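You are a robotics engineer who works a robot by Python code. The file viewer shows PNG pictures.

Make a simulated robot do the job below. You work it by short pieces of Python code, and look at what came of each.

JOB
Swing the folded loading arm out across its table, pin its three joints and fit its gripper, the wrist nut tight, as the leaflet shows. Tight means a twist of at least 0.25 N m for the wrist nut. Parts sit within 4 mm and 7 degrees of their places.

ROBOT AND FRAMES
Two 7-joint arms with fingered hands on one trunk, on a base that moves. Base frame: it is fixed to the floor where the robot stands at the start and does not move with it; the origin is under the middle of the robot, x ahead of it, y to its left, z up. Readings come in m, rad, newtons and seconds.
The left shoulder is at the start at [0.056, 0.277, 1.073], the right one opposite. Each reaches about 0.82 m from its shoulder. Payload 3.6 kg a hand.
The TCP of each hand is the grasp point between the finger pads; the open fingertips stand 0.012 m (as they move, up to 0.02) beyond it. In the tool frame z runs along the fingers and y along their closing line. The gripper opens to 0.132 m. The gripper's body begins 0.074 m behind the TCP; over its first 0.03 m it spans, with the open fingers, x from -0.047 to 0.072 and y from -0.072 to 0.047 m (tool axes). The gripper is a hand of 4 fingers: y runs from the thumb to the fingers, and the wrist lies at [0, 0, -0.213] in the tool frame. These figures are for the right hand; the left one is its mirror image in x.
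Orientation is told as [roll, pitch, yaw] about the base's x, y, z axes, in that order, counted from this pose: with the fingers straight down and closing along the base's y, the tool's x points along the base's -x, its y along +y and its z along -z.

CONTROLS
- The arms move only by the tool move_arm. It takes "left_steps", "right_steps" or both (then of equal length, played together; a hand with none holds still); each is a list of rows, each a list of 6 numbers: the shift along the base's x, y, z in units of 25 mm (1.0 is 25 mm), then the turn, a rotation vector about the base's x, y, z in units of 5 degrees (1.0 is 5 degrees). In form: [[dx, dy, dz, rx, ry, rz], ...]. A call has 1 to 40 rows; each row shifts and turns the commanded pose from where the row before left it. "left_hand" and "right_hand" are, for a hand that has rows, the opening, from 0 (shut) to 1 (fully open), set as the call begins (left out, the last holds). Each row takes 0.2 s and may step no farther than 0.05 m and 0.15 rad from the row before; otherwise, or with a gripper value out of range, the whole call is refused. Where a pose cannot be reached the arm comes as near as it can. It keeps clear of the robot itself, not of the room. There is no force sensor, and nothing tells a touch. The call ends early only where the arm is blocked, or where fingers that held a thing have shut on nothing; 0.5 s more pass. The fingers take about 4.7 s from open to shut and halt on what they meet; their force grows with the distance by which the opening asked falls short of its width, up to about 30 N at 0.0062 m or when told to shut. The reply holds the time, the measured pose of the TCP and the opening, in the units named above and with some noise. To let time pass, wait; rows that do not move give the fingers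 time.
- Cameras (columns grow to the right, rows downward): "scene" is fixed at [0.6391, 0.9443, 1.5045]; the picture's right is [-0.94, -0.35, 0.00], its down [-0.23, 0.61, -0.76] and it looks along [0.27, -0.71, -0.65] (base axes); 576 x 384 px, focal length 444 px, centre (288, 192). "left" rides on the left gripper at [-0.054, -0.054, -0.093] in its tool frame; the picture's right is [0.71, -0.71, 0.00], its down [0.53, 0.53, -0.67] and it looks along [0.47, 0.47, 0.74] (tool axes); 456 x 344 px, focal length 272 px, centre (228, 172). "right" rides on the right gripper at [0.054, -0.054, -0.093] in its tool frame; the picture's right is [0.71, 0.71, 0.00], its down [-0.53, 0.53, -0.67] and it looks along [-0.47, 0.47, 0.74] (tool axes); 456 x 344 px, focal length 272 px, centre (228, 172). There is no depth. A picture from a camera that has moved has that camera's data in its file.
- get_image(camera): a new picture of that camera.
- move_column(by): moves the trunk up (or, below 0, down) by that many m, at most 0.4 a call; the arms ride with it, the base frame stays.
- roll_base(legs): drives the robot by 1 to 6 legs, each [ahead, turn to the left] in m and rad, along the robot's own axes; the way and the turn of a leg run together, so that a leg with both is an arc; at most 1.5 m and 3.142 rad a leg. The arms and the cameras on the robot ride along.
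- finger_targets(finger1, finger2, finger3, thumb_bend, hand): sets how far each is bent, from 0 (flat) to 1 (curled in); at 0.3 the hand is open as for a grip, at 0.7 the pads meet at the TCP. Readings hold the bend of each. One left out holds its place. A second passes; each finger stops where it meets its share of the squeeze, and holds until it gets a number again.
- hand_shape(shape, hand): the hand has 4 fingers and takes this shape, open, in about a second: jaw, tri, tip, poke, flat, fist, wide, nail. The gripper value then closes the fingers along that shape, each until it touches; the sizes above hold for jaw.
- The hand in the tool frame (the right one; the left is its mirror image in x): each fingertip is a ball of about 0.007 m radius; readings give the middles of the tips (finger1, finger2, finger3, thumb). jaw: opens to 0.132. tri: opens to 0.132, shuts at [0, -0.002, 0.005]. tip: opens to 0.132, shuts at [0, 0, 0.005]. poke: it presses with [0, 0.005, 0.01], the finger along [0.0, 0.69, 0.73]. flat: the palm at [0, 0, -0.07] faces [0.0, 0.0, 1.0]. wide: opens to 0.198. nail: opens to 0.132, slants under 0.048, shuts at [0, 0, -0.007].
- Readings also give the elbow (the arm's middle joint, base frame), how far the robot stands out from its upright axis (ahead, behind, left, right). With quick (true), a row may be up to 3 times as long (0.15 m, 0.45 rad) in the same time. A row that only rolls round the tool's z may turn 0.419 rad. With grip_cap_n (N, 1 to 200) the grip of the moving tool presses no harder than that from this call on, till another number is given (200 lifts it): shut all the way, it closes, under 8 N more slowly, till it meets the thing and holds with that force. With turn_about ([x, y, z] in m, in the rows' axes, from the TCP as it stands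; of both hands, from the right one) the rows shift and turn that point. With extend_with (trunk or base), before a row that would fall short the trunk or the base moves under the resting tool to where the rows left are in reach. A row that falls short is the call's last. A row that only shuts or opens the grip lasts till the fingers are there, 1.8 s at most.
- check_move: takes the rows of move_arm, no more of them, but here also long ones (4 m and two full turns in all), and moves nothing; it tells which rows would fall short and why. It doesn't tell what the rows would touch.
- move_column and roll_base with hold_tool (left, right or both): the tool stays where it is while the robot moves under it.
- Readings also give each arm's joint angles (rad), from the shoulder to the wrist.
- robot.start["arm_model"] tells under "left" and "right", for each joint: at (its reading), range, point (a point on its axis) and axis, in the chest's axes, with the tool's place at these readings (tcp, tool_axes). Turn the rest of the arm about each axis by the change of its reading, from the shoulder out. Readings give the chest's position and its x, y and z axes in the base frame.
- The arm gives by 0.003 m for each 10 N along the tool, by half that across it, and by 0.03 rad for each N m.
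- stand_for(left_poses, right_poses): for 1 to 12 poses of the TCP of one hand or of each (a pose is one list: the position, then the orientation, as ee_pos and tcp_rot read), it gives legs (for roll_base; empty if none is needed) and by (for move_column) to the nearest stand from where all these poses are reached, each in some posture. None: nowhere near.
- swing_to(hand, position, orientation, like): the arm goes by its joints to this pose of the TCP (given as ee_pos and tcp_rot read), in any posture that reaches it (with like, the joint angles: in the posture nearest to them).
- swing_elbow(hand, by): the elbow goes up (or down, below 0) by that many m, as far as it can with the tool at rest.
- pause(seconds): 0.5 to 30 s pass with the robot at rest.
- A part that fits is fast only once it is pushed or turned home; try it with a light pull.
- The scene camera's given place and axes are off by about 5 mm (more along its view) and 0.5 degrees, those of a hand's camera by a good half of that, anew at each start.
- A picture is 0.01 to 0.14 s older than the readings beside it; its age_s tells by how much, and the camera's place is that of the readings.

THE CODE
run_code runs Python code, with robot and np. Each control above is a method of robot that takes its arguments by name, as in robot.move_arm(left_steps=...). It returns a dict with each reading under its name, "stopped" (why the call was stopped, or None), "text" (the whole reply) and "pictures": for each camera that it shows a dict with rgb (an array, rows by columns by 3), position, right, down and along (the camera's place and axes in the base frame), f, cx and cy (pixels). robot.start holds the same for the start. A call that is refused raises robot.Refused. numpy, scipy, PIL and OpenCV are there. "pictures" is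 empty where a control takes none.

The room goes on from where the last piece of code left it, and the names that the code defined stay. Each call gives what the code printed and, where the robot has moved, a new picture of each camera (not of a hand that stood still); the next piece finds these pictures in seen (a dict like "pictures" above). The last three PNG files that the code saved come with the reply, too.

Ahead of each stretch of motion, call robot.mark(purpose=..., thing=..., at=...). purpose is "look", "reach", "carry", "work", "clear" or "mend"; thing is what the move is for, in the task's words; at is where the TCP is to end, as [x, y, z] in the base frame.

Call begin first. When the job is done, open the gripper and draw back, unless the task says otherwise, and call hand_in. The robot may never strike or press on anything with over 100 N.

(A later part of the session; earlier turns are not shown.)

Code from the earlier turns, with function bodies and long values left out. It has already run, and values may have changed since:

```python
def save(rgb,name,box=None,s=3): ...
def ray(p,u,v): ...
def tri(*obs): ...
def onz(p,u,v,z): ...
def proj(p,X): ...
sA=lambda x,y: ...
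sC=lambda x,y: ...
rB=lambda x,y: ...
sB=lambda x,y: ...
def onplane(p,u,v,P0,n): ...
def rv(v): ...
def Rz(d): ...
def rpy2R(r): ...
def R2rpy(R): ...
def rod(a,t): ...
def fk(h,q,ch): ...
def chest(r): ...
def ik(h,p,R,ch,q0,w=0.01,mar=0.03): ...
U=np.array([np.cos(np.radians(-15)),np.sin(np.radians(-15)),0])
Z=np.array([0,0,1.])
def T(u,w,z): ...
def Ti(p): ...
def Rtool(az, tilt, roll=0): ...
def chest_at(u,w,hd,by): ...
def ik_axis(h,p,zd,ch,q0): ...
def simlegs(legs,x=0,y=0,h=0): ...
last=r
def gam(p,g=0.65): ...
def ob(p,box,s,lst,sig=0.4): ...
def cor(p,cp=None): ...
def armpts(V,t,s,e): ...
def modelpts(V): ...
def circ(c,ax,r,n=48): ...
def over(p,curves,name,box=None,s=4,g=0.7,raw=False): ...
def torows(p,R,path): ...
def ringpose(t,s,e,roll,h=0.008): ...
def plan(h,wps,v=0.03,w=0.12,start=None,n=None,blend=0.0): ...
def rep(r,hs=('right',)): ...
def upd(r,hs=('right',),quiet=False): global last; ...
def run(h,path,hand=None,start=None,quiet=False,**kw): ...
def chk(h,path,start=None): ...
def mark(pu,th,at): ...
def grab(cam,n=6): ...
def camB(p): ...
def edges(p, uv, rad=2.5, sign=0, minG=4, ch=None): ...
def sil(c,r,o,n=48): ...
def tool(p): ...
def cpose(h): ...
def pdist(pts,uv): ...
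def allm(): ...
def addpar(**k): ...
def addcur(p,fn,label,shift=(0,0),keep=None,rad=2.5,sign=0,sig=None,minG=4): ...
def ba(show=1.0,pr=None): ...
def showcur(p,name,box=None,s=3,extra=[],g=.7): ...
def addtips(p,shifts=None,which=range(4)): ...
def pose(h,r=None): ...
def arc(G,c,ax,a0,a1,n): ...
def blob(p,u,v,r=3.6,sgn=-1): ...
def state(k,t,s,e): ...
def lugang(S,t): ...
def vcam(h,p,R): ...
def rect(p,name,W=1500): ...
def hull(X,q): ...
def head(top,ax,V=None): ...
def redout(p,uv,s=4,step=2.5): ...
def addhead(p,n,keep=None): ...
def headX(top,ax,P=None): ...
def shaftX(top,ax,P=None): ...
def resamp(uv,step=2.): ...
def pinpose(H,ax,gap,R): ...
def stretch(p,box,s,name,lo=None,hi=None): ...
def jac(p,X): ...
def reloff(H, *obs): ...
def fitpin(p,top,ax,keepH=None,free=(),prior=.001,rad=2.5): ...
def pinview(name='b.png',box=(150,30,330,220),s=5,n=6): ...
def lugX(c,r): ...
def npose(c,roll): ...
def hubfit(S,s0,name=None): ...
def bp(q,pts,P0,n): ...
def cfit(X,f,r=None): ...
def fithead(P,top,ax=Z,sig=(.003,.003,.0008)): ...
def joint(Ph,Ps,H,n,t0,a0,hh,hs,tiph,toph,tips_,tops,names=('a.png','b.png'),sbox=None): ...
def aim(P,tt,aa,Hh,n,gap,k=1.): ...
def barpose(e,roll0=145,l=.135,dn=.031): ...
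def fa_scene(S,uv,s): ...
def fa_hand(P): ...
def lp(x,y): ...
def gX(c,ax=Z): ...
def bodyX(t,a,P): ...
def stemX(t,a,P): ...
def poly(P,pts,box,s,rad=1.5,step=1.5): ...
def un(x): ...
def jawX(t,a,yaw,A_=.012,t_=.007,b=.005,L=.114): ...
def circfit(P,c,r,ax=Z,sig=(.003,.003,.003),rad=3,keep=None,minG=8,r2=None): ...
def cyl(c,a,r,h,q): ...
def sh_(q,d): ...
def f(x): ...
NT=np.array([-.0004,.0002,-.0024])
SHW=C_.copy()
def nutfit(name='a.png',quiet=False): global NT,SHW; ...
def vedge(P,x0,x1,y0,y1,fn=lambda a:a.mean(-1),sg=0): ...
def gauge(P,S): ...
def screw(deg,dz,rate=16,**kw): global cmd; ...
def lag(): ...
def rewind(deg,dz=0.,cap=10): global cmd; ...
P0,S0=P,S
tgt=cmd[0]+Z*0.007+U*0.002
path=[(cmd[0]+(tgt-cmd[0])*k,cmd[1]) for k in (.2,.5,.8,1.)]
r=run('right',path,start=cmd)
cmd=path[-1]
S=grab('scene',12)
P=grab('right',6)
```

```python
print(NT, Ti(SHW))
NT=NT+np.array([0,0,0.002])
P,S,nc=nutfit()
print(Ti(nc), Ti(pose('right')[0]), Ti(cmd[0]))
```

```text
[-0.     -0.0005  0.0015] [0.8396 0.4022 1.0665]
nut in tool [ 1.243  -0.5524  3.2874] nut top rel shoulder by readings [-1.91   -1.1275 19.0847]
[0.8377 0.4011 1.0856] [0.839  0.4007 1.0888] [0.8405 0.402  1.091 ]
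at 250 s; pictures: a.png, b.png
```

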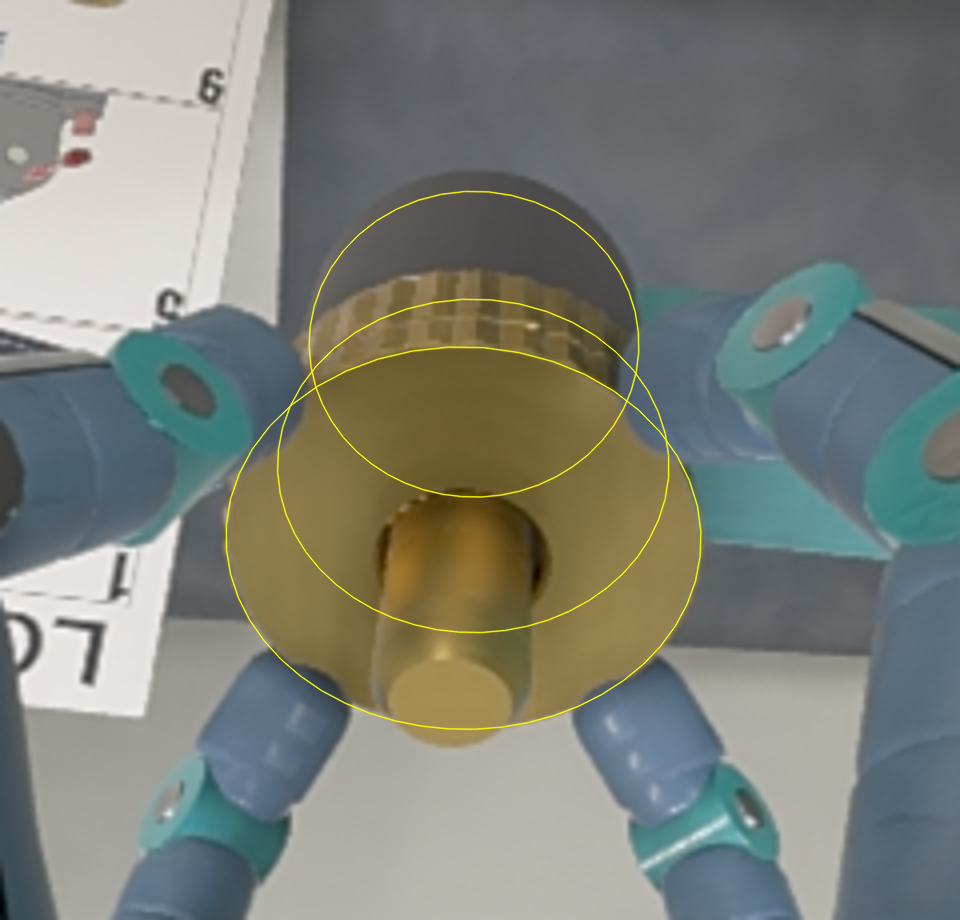

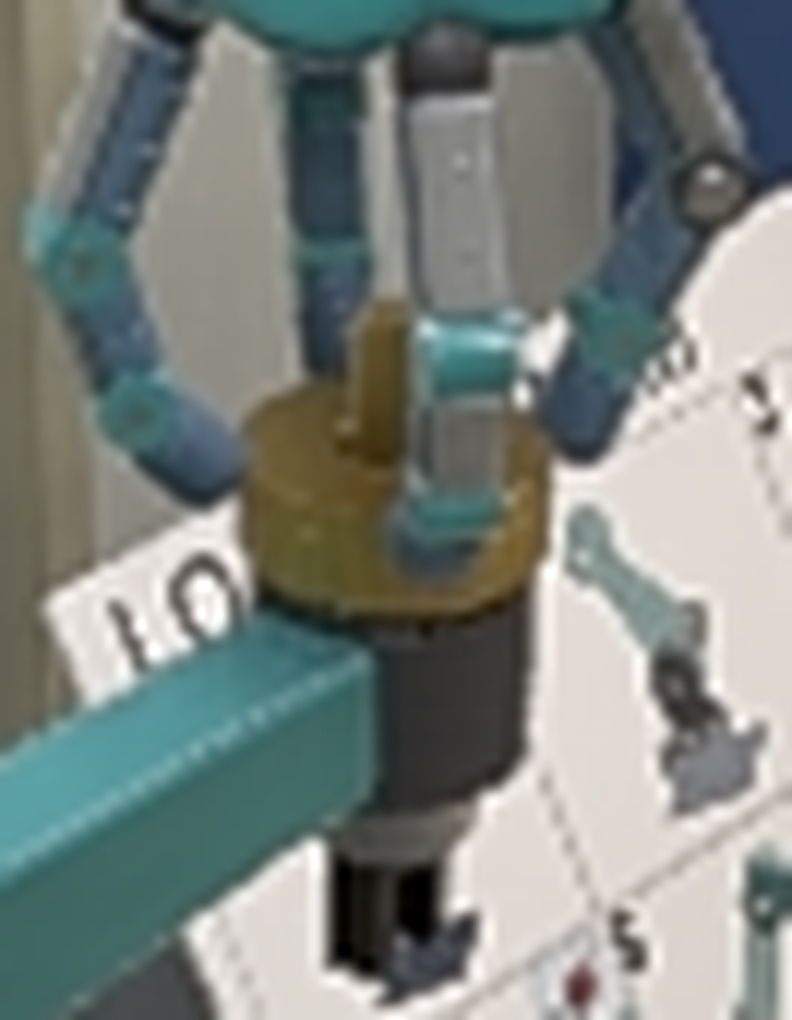

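```python
tgt=T(0.8385,0.4015,1.0805)
mark('reach','wrist nut',tgt)
path=[cmd]*2+[(cmd[0]+(tgt-cmd[0])*k,cmd[1]) for k in (.15,.45,.8,1.)]
r=run('right',path,hand=.5,start=cmd);cmd=path[-1]
NT=np.array([0,0,-0.004])
P,S,nc=nutfit()
print('free lag',lag(),gauge(P,S),Ti(nc),hubfit(S,55))
Pfree,Sfree=P,S
```

```text
t 252.5 stopped: None
right T [0.8387 0.4021 1.0829] rot [-0.002, 0.004, -0.999] w 0.0657 bend [0.5, 0.5, 0.5, 0.5] q [1.567, 1.283, -1.431, 1.515, 1.815, -1.545, -0.052] 
  tips [[0.0411, 0.0001, 0.005], [0.0002, 0.039, 0.005], [-0.0387, 0.0004, 0.0045], [0.0, -0.0392, 0.0049]] elbowT [0.616  0.2188 1.299 ] chest [0.4267, 0.5682, 1.2065]
  err mm [ 0.9301 -1.0388  0.5903] deg [ 0.1059  0.3142 -0.2802]
nut in tool [-0.4204  0.2451 -1.7474] nut top rel shoulder by readings [ 0.2922 -1.8472 16.367 ]
free lag (np.float64(-0.28023690668083606), np.float64(-0.23825415297840258)) {'ring_hand': 59.35, 'stem_near': 187.55, 'nutbot_scene': 94.75, 'ringbot_scene': 116.6, 'bar_scene': 110.3} [0.8399 0.4004 1.0828] (np.float64(54.72996042216447), 25, np.float64(0.15961833604746442))
at 253 s; pictures: scene, right, a.png, b.png
```

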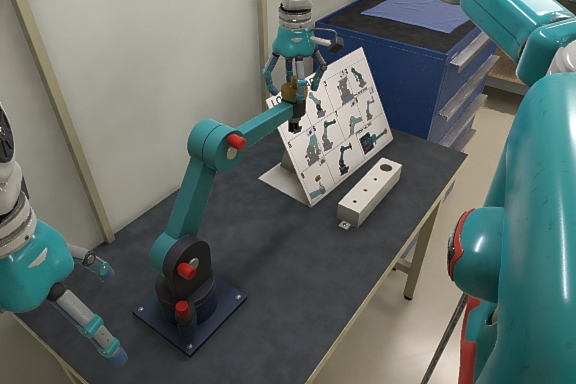

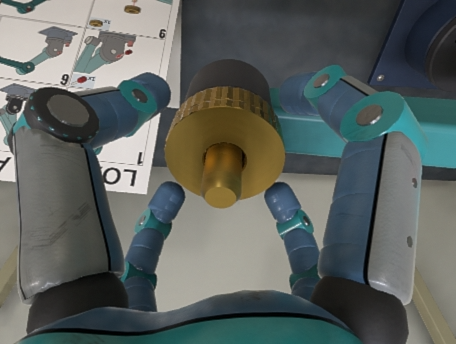

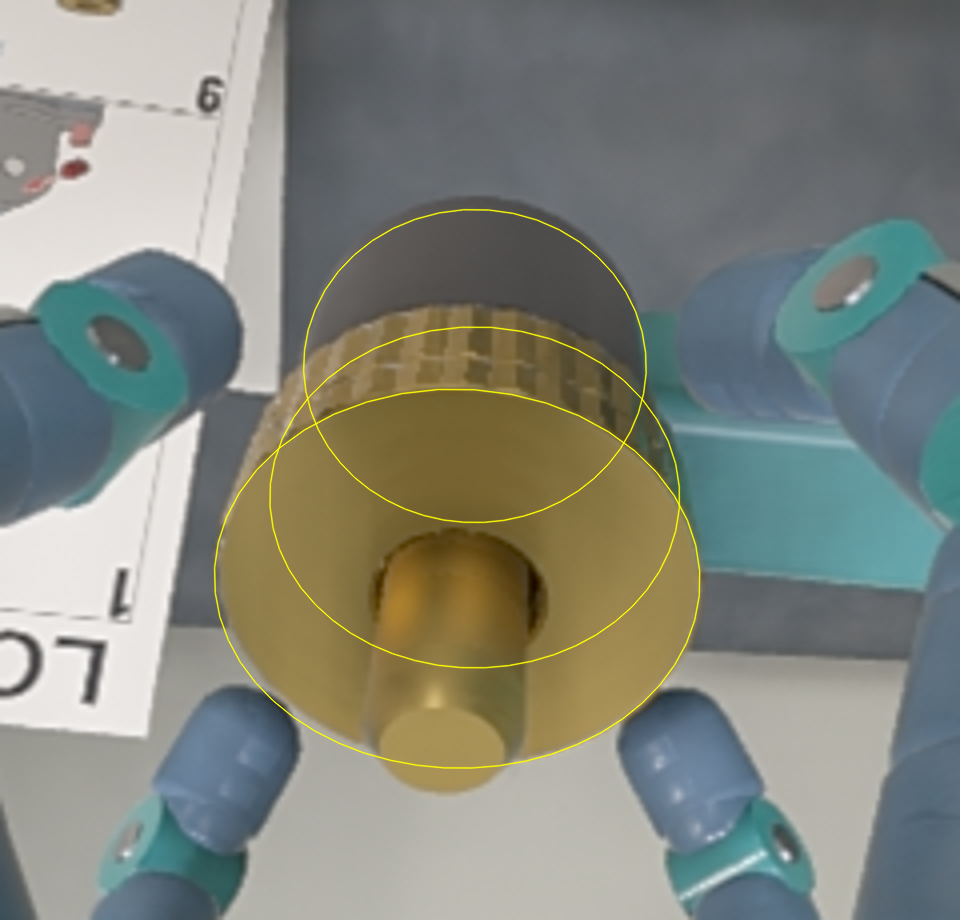

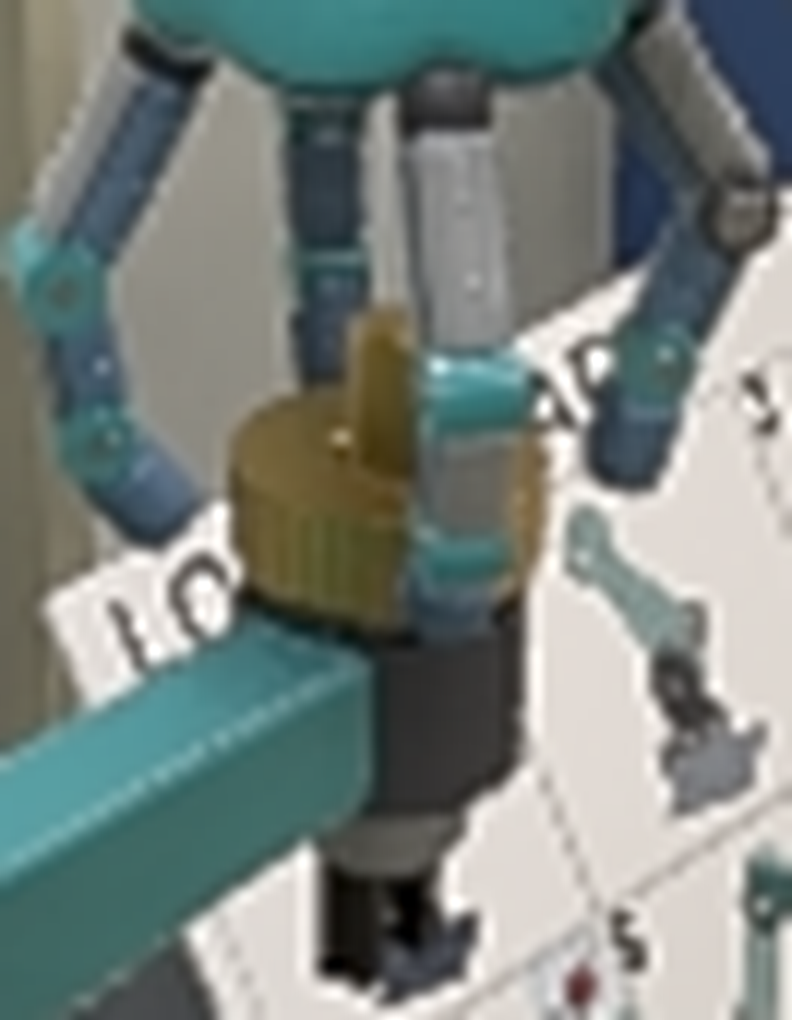

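```python
tgt=cmd[0]-Z*0.0025+U*0.0005
mark('work','wrist nut',tgt)
path=[(tgt,cmd[1])]*5
r=run('right',path,hand=0.,start=cmd,grip_cap_n=12);cmd=path[-1]
Pa=grab('right',6);Sa=grab('scene',12)
print('gripped lag',lag(),gauge(Pa,Sa))
r=screw(8,0.001,rate=3)
Pb=grab('right',6);Sb=grab('scene',12)
print('twisted lag',lag(),gauge(Pb,Sb))
save(gam(Pa,0.8),'a.png',(110,10,350,240),4)
save(gam(Pb,0.8),'b.png',(110,10,350,240),4)
save(gam(Sb,0.7),'s.png',(255,60,335,145),10)
```

```text
t 254.0 stopped: None
right T [0.8394 0.4009 1.0794] rot [-0.005, 0.003, -0.995] w 0.0499 bend [0.55, 0.56, 0.56, 0.55] q [1.562, 1.279, -1.431, 1.513, 1.812, -1.538, -0.056] 
  tips [[0.0309, -0.0004, 0.0052], [-0.0004, 0.0315, 0.0047], [-0.0299, 0.0, 0.0056], [-0.0005, -0.0313, 0.0053]] elbowT [0.6135 0.2195 1.2963] chest [0.4269, 0.5679, 1.2065]
  err mm [ 1.8239 -1.3193  0.6375] deg [-0.0039  0.2729 -0.0822]
gripped lag (np.float64(-0.08221298650484297), np.float64(-0.00887087081890863)) {'ring_hand': 59.9, 'stem_near': 191.7, 'nutbot_scene': 95.6, 'ringbot_scene': 116.6, 'bar_scene': 110.35}
t 255.3 stopped: None
right T [0.8397 0.4019 1.0798] rot [-0.002, 0.007, -1.138] w 0.0493 bend [0.56, 0.56, 0.56, 0.55] q [1.583, 1.281, -1.464, 1.51, 1.827, -1.525, 0.075] 
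  tips [[0.0309, -0.0004, 0.0052], [-0.0002, 0.0307, 0.0055], [-0.0299, 0.0, 0.0056], [-0.0005, -0.0313, 0.0053]] elbowT [0.6135 0.2198 1.3022] chest [0.4265, 0.5679, 1.2068]
  err mm [ 0.5834 -0.4008 -0.4643] deg [ 0.1426  0.3386 -0.0109]
twisted lag (np.float64(-0.010892102522768858), np.float64(-0.2021951206272578)) {'ring_hand': 59.15, 'stem_near': 191.1, 'nutbot_scene': 95.0, 'ringbot_scene': 116.85, 'bar_scene': 110.4}
at 255 s; pictures: scene, right, a.png, b.png, s.png
```

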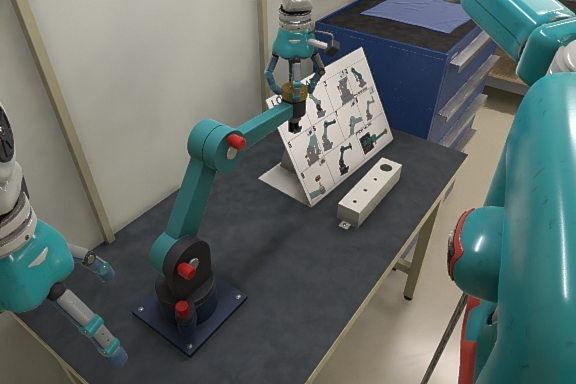

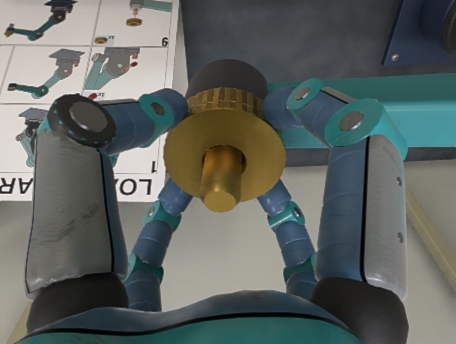

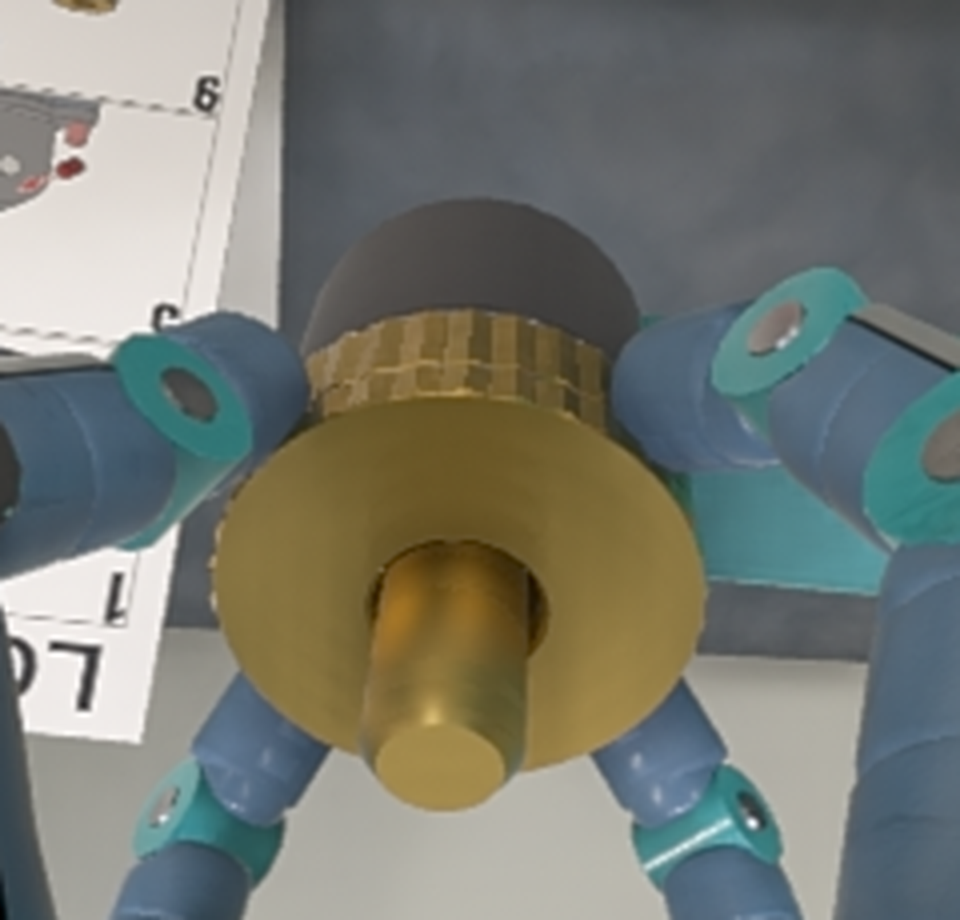

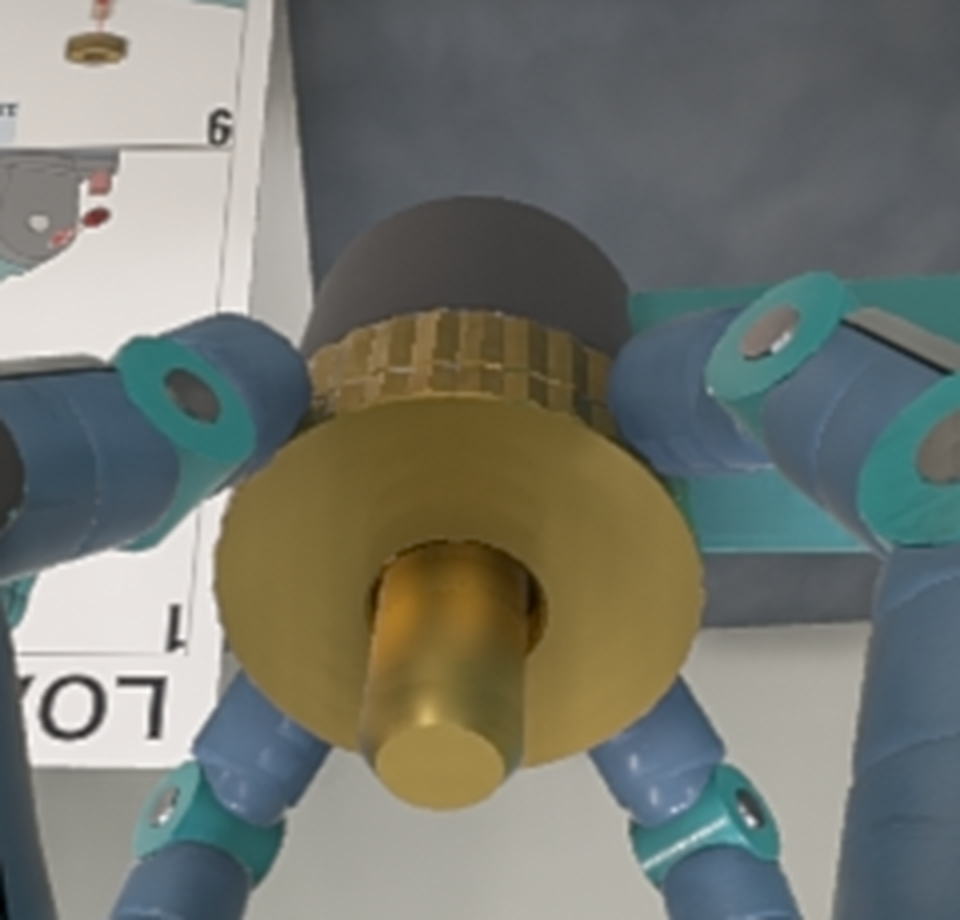

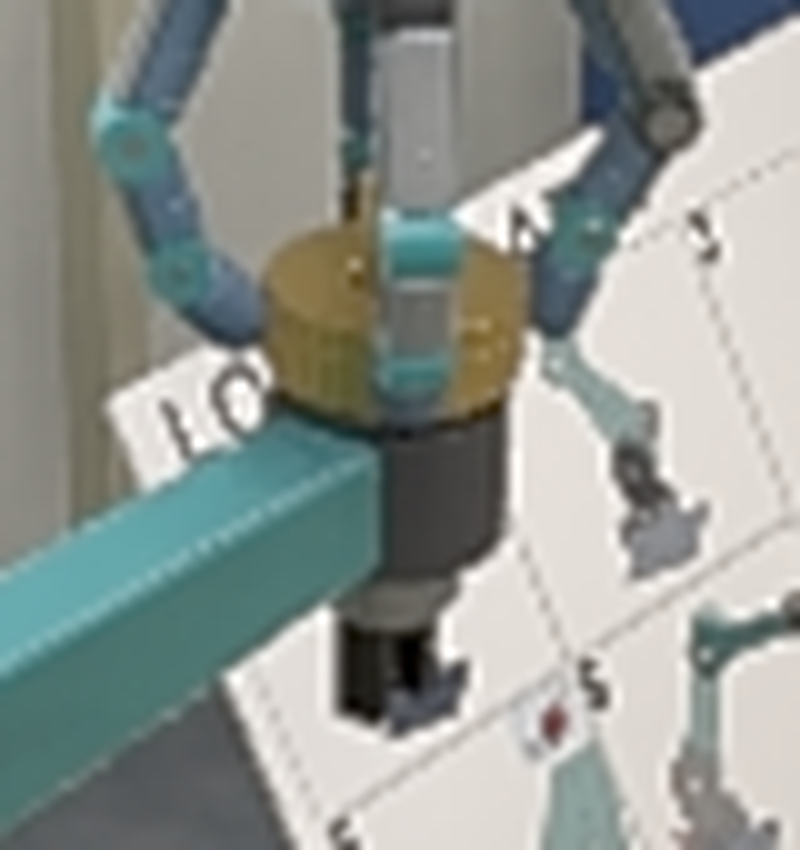

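```python
from scipy.ndimage import map_coordinates
def unwrap(P,nc=None,r=.0258):
    p,R=tool(P);q=cor(P)
    if nc is None: nc=circfit(P,p+R@np.array([0,0,-.003]),.0262,rad=4,sig=(.003,.003,.002))
    cam=np.array(q['position']);a0=np.arctan2(*(cam-nc)[[1,0]])
    ang=np.radians(np.arange(-45,45.01,.1));zs=np.arange(0.002,-0.02,-.00015)
    X=np.array([[nc+r*np.array([np.cos(a0+a),np.sin(a0+a),0])+Z*z for a in ang] for z in zs])
    uv=proj(q,X.reshape(-1,3))
    im=np.stack([map_coordinates(np.asarray(P['rgb'],float)[...,c],[uv[:,1]-.5,uv[:,0]-.5],order=3) for c in range(3)],-1).reshape(len(zs),len(ang),3)
    return im,np.degrees(a0)
ims=[unwrap(x) for x in (Pfree,Pa,Pb)]
print([a for _,a in ims])
from PIL import Image
Image.fromarray(np.clip(np.vstack([i for i,_ in ims])*1.7,0,255).astype(np.uint8)).save('u.png')
```

```text
[np.float64(166.71505033596694), np.float64(166.8920750190133), np.float64(159.07275913736711)]
at 255 s; pictures: u.png
```

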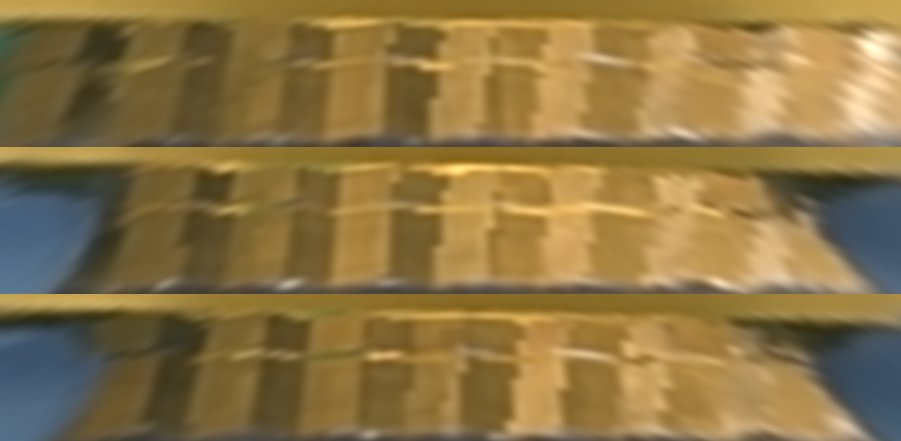

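```python
mark('work','wrist nut',cmd[0])
a=arc(cmd,cmd[0],-Z,0,8,3)
path=[cmd]*3+list(a)
r=run('right',path,hand=0.,start=cmd,grip_cap_n=22);cmd=path[-1]
Pc=grab('right',6);Sc=grab('scene',12)
print('twisted lag',lag(),gauge(Pc,Sc))
ims=[unwrap(x) for x in (Pa,Pb,Pc)]
print([a for _,a in ims])
def stack(ims):
    a0=ims[0][1];out=[]
    for im,a in ims:
        c=np.zeros((im.shape[0],1500,3));o=int(round(550+(a-a0)*10));c[:,max(o,0):o+901]=im[:,max(-o,0):];out.append(c)
    Image.fromarray(np.clip(np.vstack(out)*1.7,0,255).astype(np.uint8)).save('u.png')
stack(ims)
save(gam(Pc,0.8),'b.png',(110,10,350,240),4)
save(gam(Sc,0.7),'s.png',(255,60,335,145),10)
```

```text
t 256.7 stopped: None
right T [0.8399 0.4018 1.0803] rot [-0.004, 0.005, -1.266] w 0.0488 bend [0.56, 0.56, 0.57, 0.55] q [1.585, 1.281, -1.464, 1.508, 1.829, -1.525, 0.204] 
  tips [[0.0302, 0.0001, 0.0039], [-0.0002, 0.0307, 0.0055], [-0.0304, -0.0006, 0.004], [-0.0012, -0.0287, 0.0037]] elbowT [0.6135 0.2198 1.3022] chest [0.4267, 0.5679, 1.2068]
  err mm [ 1.3411 -1.3667  0.355 ] deg [0.2415 0.2892 0.473 ]
twisted lag (np.float64(0.4730330984159191), np.float64(0.4641145104611037)) {'ring_hand': 59.35, 'stem_near': 191.7, 'nutbot_scene': 101.55, 'ringbot_scene': 116.55, 'bar_scene': 110.15}
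[np.float64(166.8920750190133), np.float64(159.07275913736711), np.float64(151.7949626710781)]
at 257 s; pictures: scene, right, u.png, b.png, s.png
```

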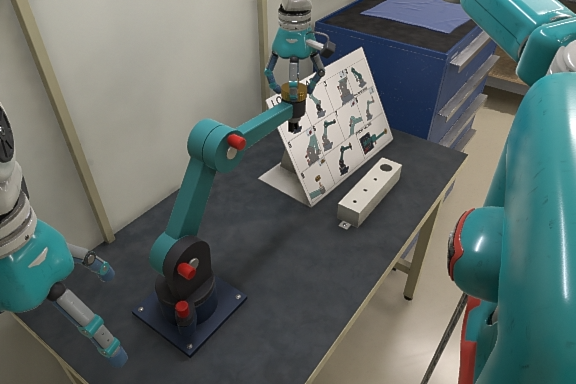

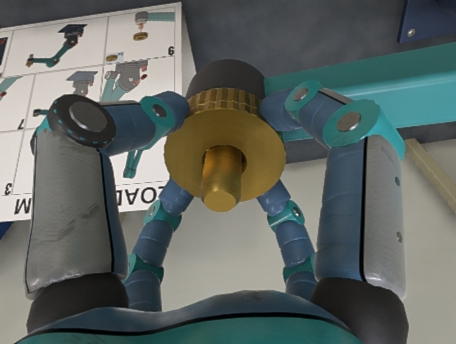

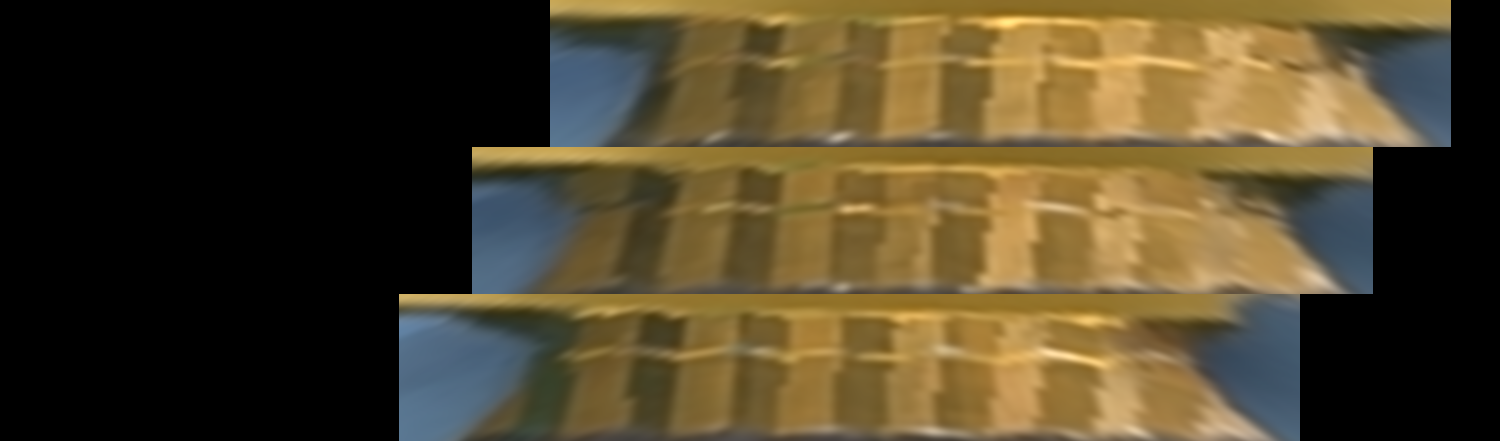

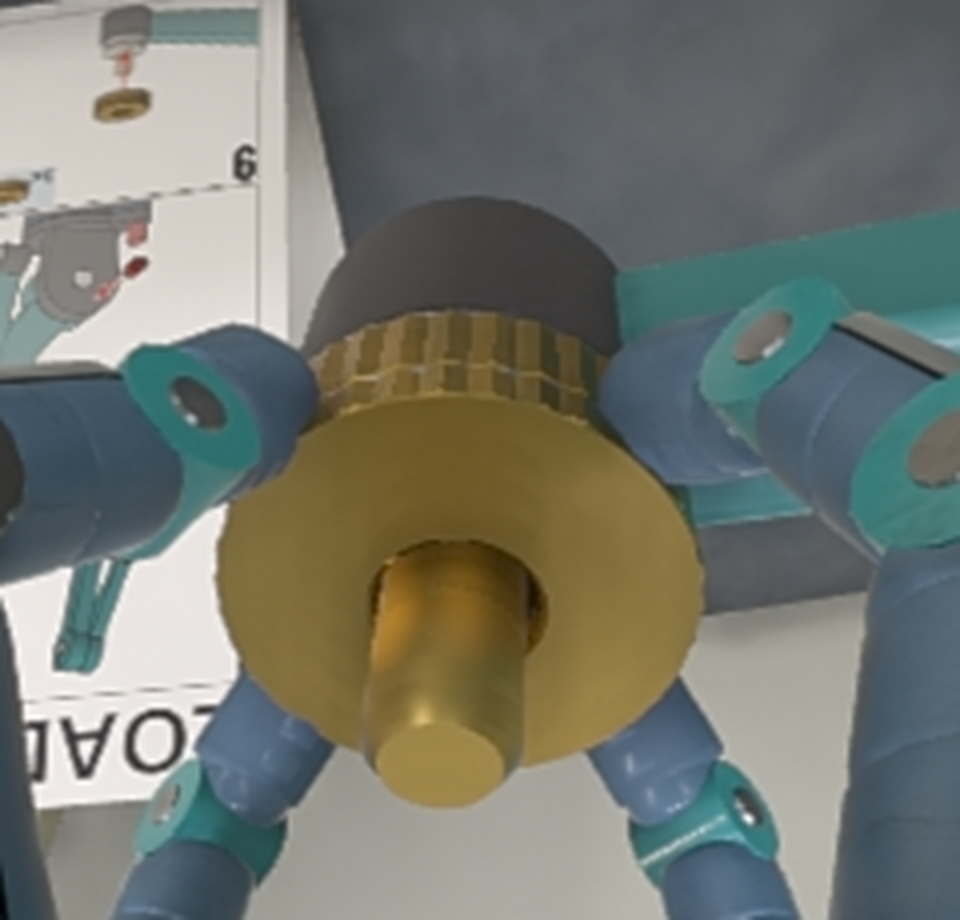

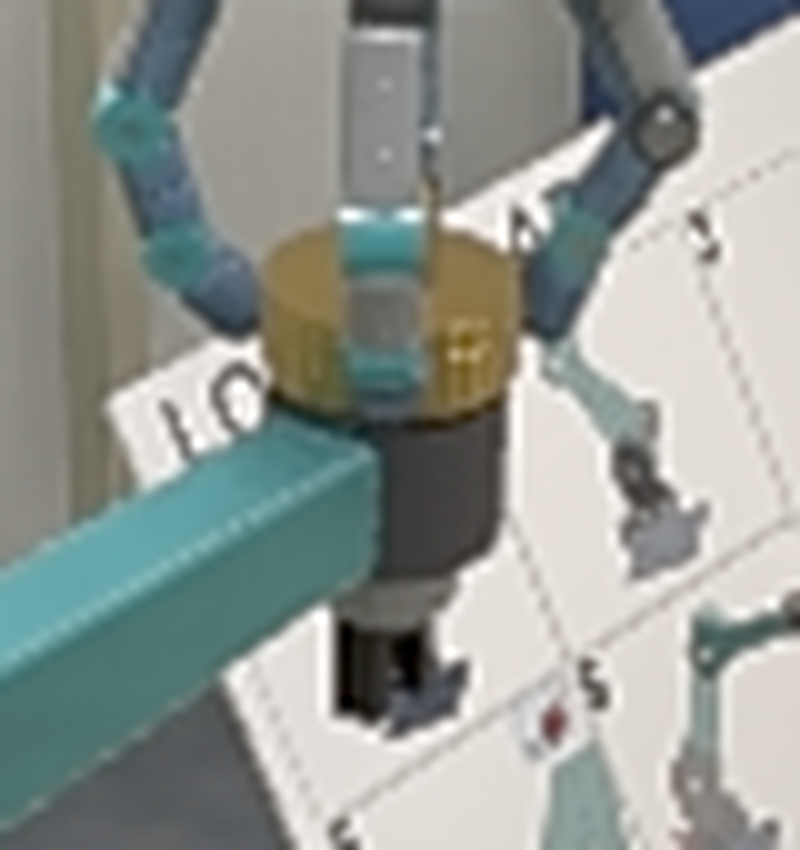

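```python
r=screw(5,0.,rate=2.5)
Pd=grab('right',6);Sd=grab('scene',12)
print('twisted lag',lag(),gauge(Pd,Sd))
ims=[unwrap(x) for x in (Pa,Pb,Pc,Pd)]
print([a for _,a in ims]);stack(ims)
save(gam(Pd,0.8),'b.png',(110,10,350,240),4)
save(gam(Sd,0.7),'s.png',(255,60,335,145),10)
```

```text
t 257.5 stopped: None
right T [0.8386 0.4016 1.0791] rot [-0.004, 0.003, -1.348] w 0.0491 bend [0.57, 0.56, 0.57, 0.55] q [1.587, 1.281, -1.466, 1.513, 1.826, -1.525, 0.29] 
  tips [[0.0302, 0.0001, 0.0039], [-0.0002, 0.0307, 0.0055], [-0.0304, -0.0006, 0.004], [-0.0012, -0.0287, 0.0037]] elbowT [0.6172 0.221  1.3   ] chest [0.4269, 0.5679, 1.2068]
  err mm [ 1.3752 -1.8192  0.2433] deg [-0.0174  0.2081  0.7944]
twisted lag (np.float64(0.7944277923486462), np.float64(0.7656313966824361)) {'ring_hand': 59.1, 'stem_near': 190.25, 'nutbot_scene': 101.35, 'ringbot_scene': 116.6, 'bar_scene': 110.1}
[np.float64(166.8920750190133), np.float64(159.07275913736711), np.float64(151.7949626710781), np.float64(146.7237887237683)]
at 258 s; pictures: scene, right, u.png, b.png, s.png
```

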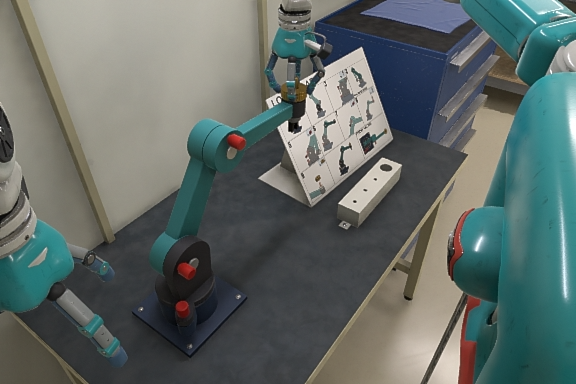

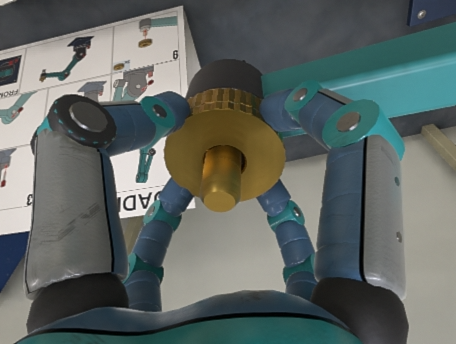

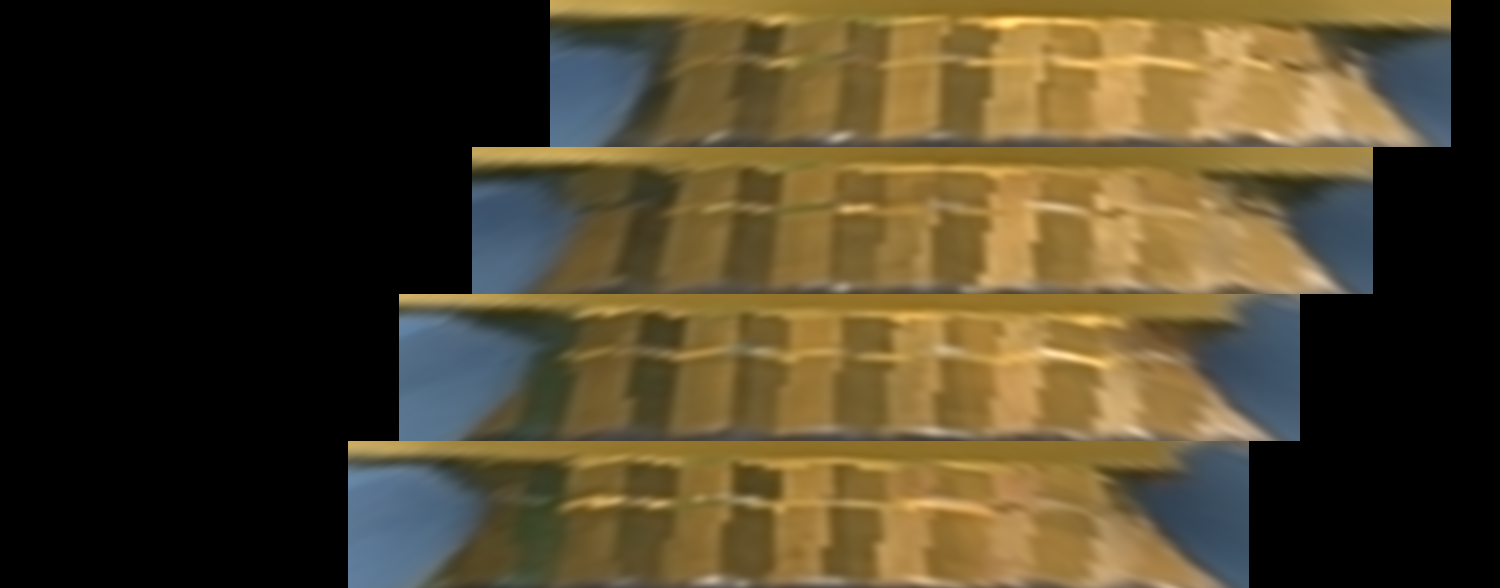

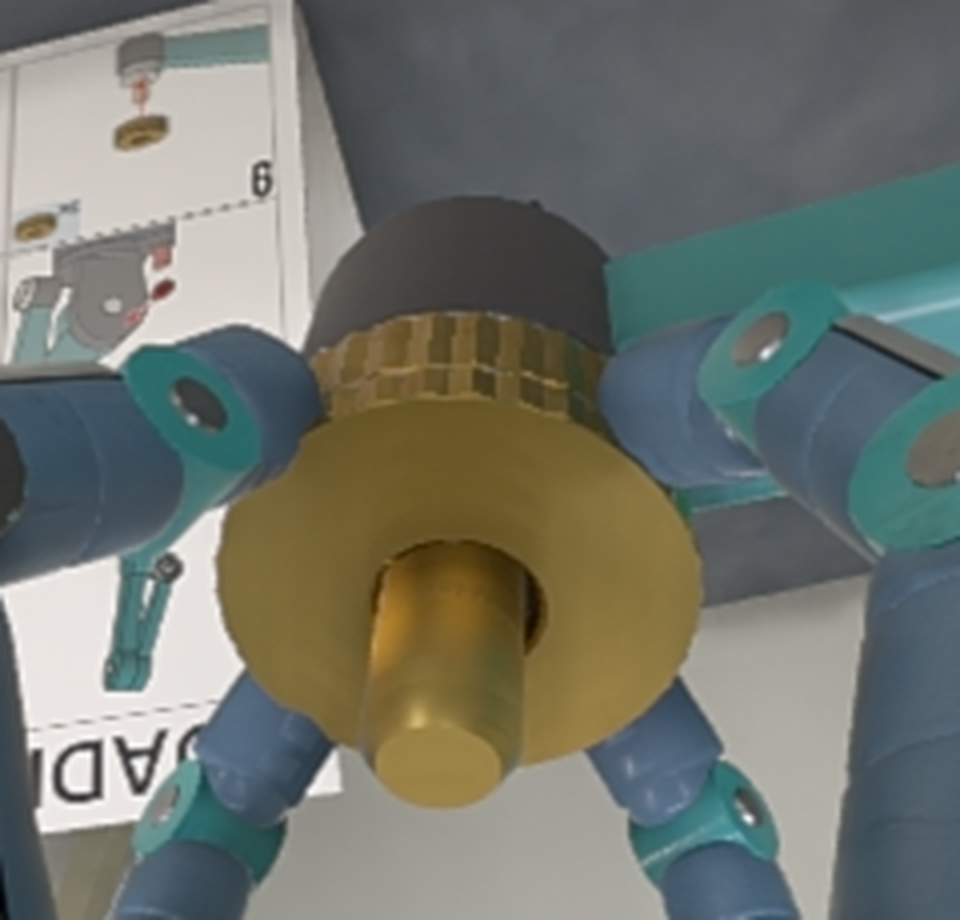

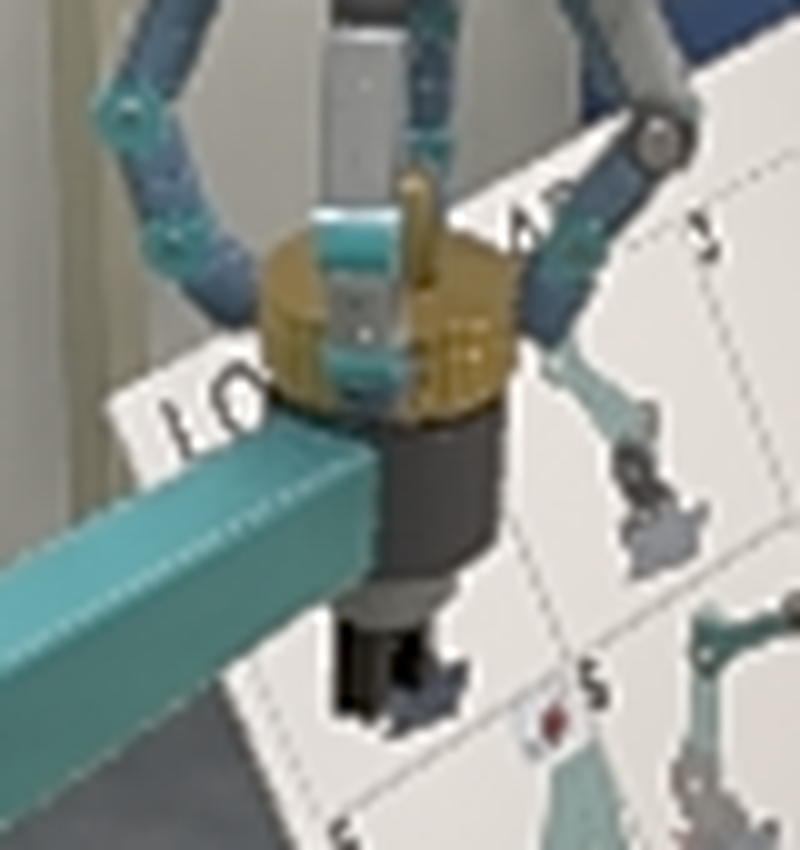

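```python
import cv2
def crop(S,box=(278,105,316,140),s=10):
    a=np.asarray(S['rgb'],float)[box[1]:box[3],box[0]:box[2]]
    a=255*(a/255)**.55
    return cv2.resize(a,None,fx=s,fy=s,interpolation=cv2.INTER_CUBIC)
Image.fromarray(np.clip(np.vstack([np.hstack([crop(x) for x in (S0,Sfree,Sa)]),np.hstack([crop(x) for x in (Sb,Sc,Sd)])]),0,255).astype(np.uint8)).save('u.png')
import types
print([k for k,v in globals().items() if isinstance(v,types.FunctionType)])
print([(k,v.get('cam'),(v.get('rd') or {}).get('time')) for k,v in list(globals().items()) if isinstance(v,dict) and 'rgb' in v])
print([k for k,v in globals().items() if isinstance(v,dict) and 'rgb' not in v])
```

```text
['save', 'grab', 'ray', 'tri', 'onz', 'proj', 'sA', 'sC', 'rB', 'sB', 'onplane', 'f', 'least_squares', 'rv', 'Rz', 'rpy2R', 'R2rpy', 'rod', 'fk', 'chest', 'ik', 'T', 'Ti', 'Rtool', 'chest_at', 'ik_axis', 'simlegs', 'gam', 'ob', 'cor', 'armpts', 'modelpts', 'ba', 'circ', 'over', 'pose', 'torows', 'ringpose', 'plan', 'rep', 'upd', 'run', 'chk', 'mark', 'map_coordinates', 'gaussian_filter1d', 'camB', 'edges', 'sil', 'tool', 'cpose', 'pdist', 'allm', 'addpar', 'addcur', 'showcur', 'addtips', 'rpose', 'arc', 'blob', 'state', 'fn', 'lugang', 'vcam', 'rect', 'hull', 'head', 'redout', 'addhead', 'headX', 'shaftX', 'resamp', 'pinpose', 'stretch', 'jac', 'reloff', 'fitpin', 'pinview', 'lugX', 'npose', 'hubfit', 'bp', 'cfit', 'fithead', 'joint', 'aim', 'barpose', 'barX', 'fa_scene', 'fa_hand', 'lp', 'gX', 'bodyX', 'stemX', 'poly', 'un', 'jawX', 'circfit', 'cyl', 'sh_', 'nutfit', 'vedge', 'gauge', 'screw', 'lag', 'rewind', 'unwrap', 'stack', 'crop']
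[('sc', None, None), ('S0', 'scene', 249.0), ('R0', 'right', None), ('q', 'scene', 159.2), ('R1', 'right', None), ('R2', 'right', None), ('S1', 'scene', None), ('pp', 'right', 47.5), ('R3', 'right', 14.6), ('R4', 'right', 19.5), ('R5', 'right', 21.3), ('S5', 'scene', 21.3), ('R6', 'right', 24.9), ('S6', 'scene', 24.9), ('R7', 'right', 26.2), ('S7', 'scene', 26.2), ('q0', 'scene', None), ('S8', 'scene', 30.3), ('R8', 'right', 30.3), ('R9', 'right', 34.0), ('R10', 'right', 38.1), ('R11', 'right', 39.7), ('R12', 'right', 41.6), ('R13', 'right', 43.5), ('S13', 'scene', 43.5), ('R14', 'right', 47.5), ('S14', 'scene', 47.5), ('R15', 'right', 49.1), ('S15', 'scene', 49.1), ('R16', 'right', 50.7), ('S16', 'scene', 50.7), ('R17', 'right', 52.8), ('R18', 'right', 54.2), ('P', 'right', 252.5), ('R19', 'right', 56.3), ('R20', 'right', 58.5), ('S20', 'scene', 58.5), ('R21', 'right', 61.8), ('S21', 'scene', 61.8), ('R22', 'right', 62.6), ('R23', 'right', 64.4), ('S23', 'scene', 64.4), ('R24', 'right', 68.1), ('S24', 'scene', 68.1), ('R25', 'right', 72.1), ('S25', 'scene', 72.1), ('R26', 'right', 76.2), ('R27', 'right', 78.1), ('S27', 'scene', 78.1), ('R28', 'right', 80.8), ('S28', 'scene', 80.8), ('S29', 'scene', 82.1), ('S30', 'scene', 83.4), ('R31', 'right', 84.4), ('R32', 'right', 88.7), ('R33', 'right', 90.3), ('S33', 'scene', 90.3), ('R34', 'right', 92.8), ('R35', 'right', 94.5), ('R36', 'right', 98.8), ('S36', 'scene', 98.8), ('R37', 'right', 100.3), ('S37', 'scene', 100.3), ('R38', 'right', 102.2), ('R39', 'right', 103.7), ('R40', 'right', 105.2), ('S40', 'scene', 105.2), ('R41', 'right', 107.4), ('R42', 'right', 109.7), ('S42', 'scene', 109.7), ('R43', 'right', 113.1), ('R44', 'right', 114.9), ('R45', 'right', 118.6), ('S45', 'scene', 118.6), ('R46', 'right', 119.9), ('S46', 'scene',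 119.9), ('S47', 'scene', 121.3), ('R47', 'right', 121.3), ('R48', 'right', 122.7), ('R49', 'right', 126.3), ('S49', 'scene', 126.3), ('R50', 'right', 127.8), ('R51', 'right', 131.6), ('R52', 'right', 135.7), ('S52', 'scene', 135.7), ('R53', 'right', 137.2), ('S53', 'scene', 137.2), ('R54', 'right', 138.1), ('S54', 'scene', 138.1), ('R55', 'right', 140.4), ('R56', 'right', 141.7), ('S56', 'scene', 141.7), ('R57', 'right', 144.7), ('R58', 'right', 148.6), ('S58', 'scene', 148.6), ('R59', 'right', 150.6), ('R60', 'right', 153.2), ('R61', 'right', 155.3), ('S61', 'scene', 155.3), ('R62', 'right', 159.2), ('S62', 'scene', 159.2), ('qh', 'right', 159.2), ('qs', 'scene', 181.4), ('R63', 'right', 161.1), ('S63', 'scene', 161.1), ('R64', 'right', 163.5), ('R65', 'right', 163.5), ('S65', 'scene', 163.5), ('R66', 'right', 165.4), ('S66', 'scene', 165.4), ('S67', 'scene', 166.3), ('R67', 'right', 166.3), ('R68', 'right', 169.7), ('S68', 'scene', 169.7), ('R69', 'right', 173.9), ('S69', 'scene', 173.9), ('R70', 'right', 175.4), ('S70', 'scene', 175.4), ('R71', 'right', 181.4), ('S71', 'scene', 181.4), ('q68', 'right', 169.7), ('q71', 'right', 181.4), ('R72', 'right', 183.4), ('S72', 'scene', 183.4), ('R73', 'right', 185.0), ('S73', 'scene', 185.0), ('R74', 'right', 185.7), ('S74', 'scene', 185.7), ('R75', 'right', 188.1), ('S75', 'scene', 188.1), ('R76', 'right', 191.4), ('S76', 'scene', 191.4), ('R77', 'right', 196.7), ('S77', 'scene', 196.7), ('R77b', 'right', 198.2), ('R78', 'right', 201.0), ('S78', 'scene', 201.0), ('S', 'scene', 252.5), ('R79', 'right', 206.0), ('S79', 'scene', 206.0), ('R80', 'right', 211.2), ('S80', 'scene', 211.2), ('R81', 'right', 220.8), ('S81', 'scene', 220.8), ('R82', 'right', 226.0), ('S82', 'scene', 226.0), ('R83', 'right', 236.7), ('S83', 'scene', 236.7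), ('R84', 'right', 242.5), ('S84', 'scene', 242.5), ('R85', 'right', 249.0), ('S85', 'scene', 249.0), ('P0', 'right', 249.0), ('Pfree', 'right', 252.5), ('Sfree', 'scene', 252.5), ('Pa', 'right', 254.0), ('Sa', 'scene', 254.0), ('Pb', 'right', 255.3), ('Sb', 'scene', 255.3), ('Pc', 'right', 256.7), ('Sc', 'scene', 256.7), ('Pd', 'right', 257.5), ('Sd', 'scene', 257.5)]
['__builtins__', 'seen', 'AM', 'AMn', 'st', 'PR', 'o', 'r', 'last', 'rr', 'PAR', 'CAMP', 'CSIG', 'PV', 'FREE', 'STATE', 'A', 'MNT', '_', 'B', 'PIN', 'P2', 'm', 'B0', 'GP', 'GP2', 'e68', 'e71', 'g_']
at 258 s; pictures: u.png
```

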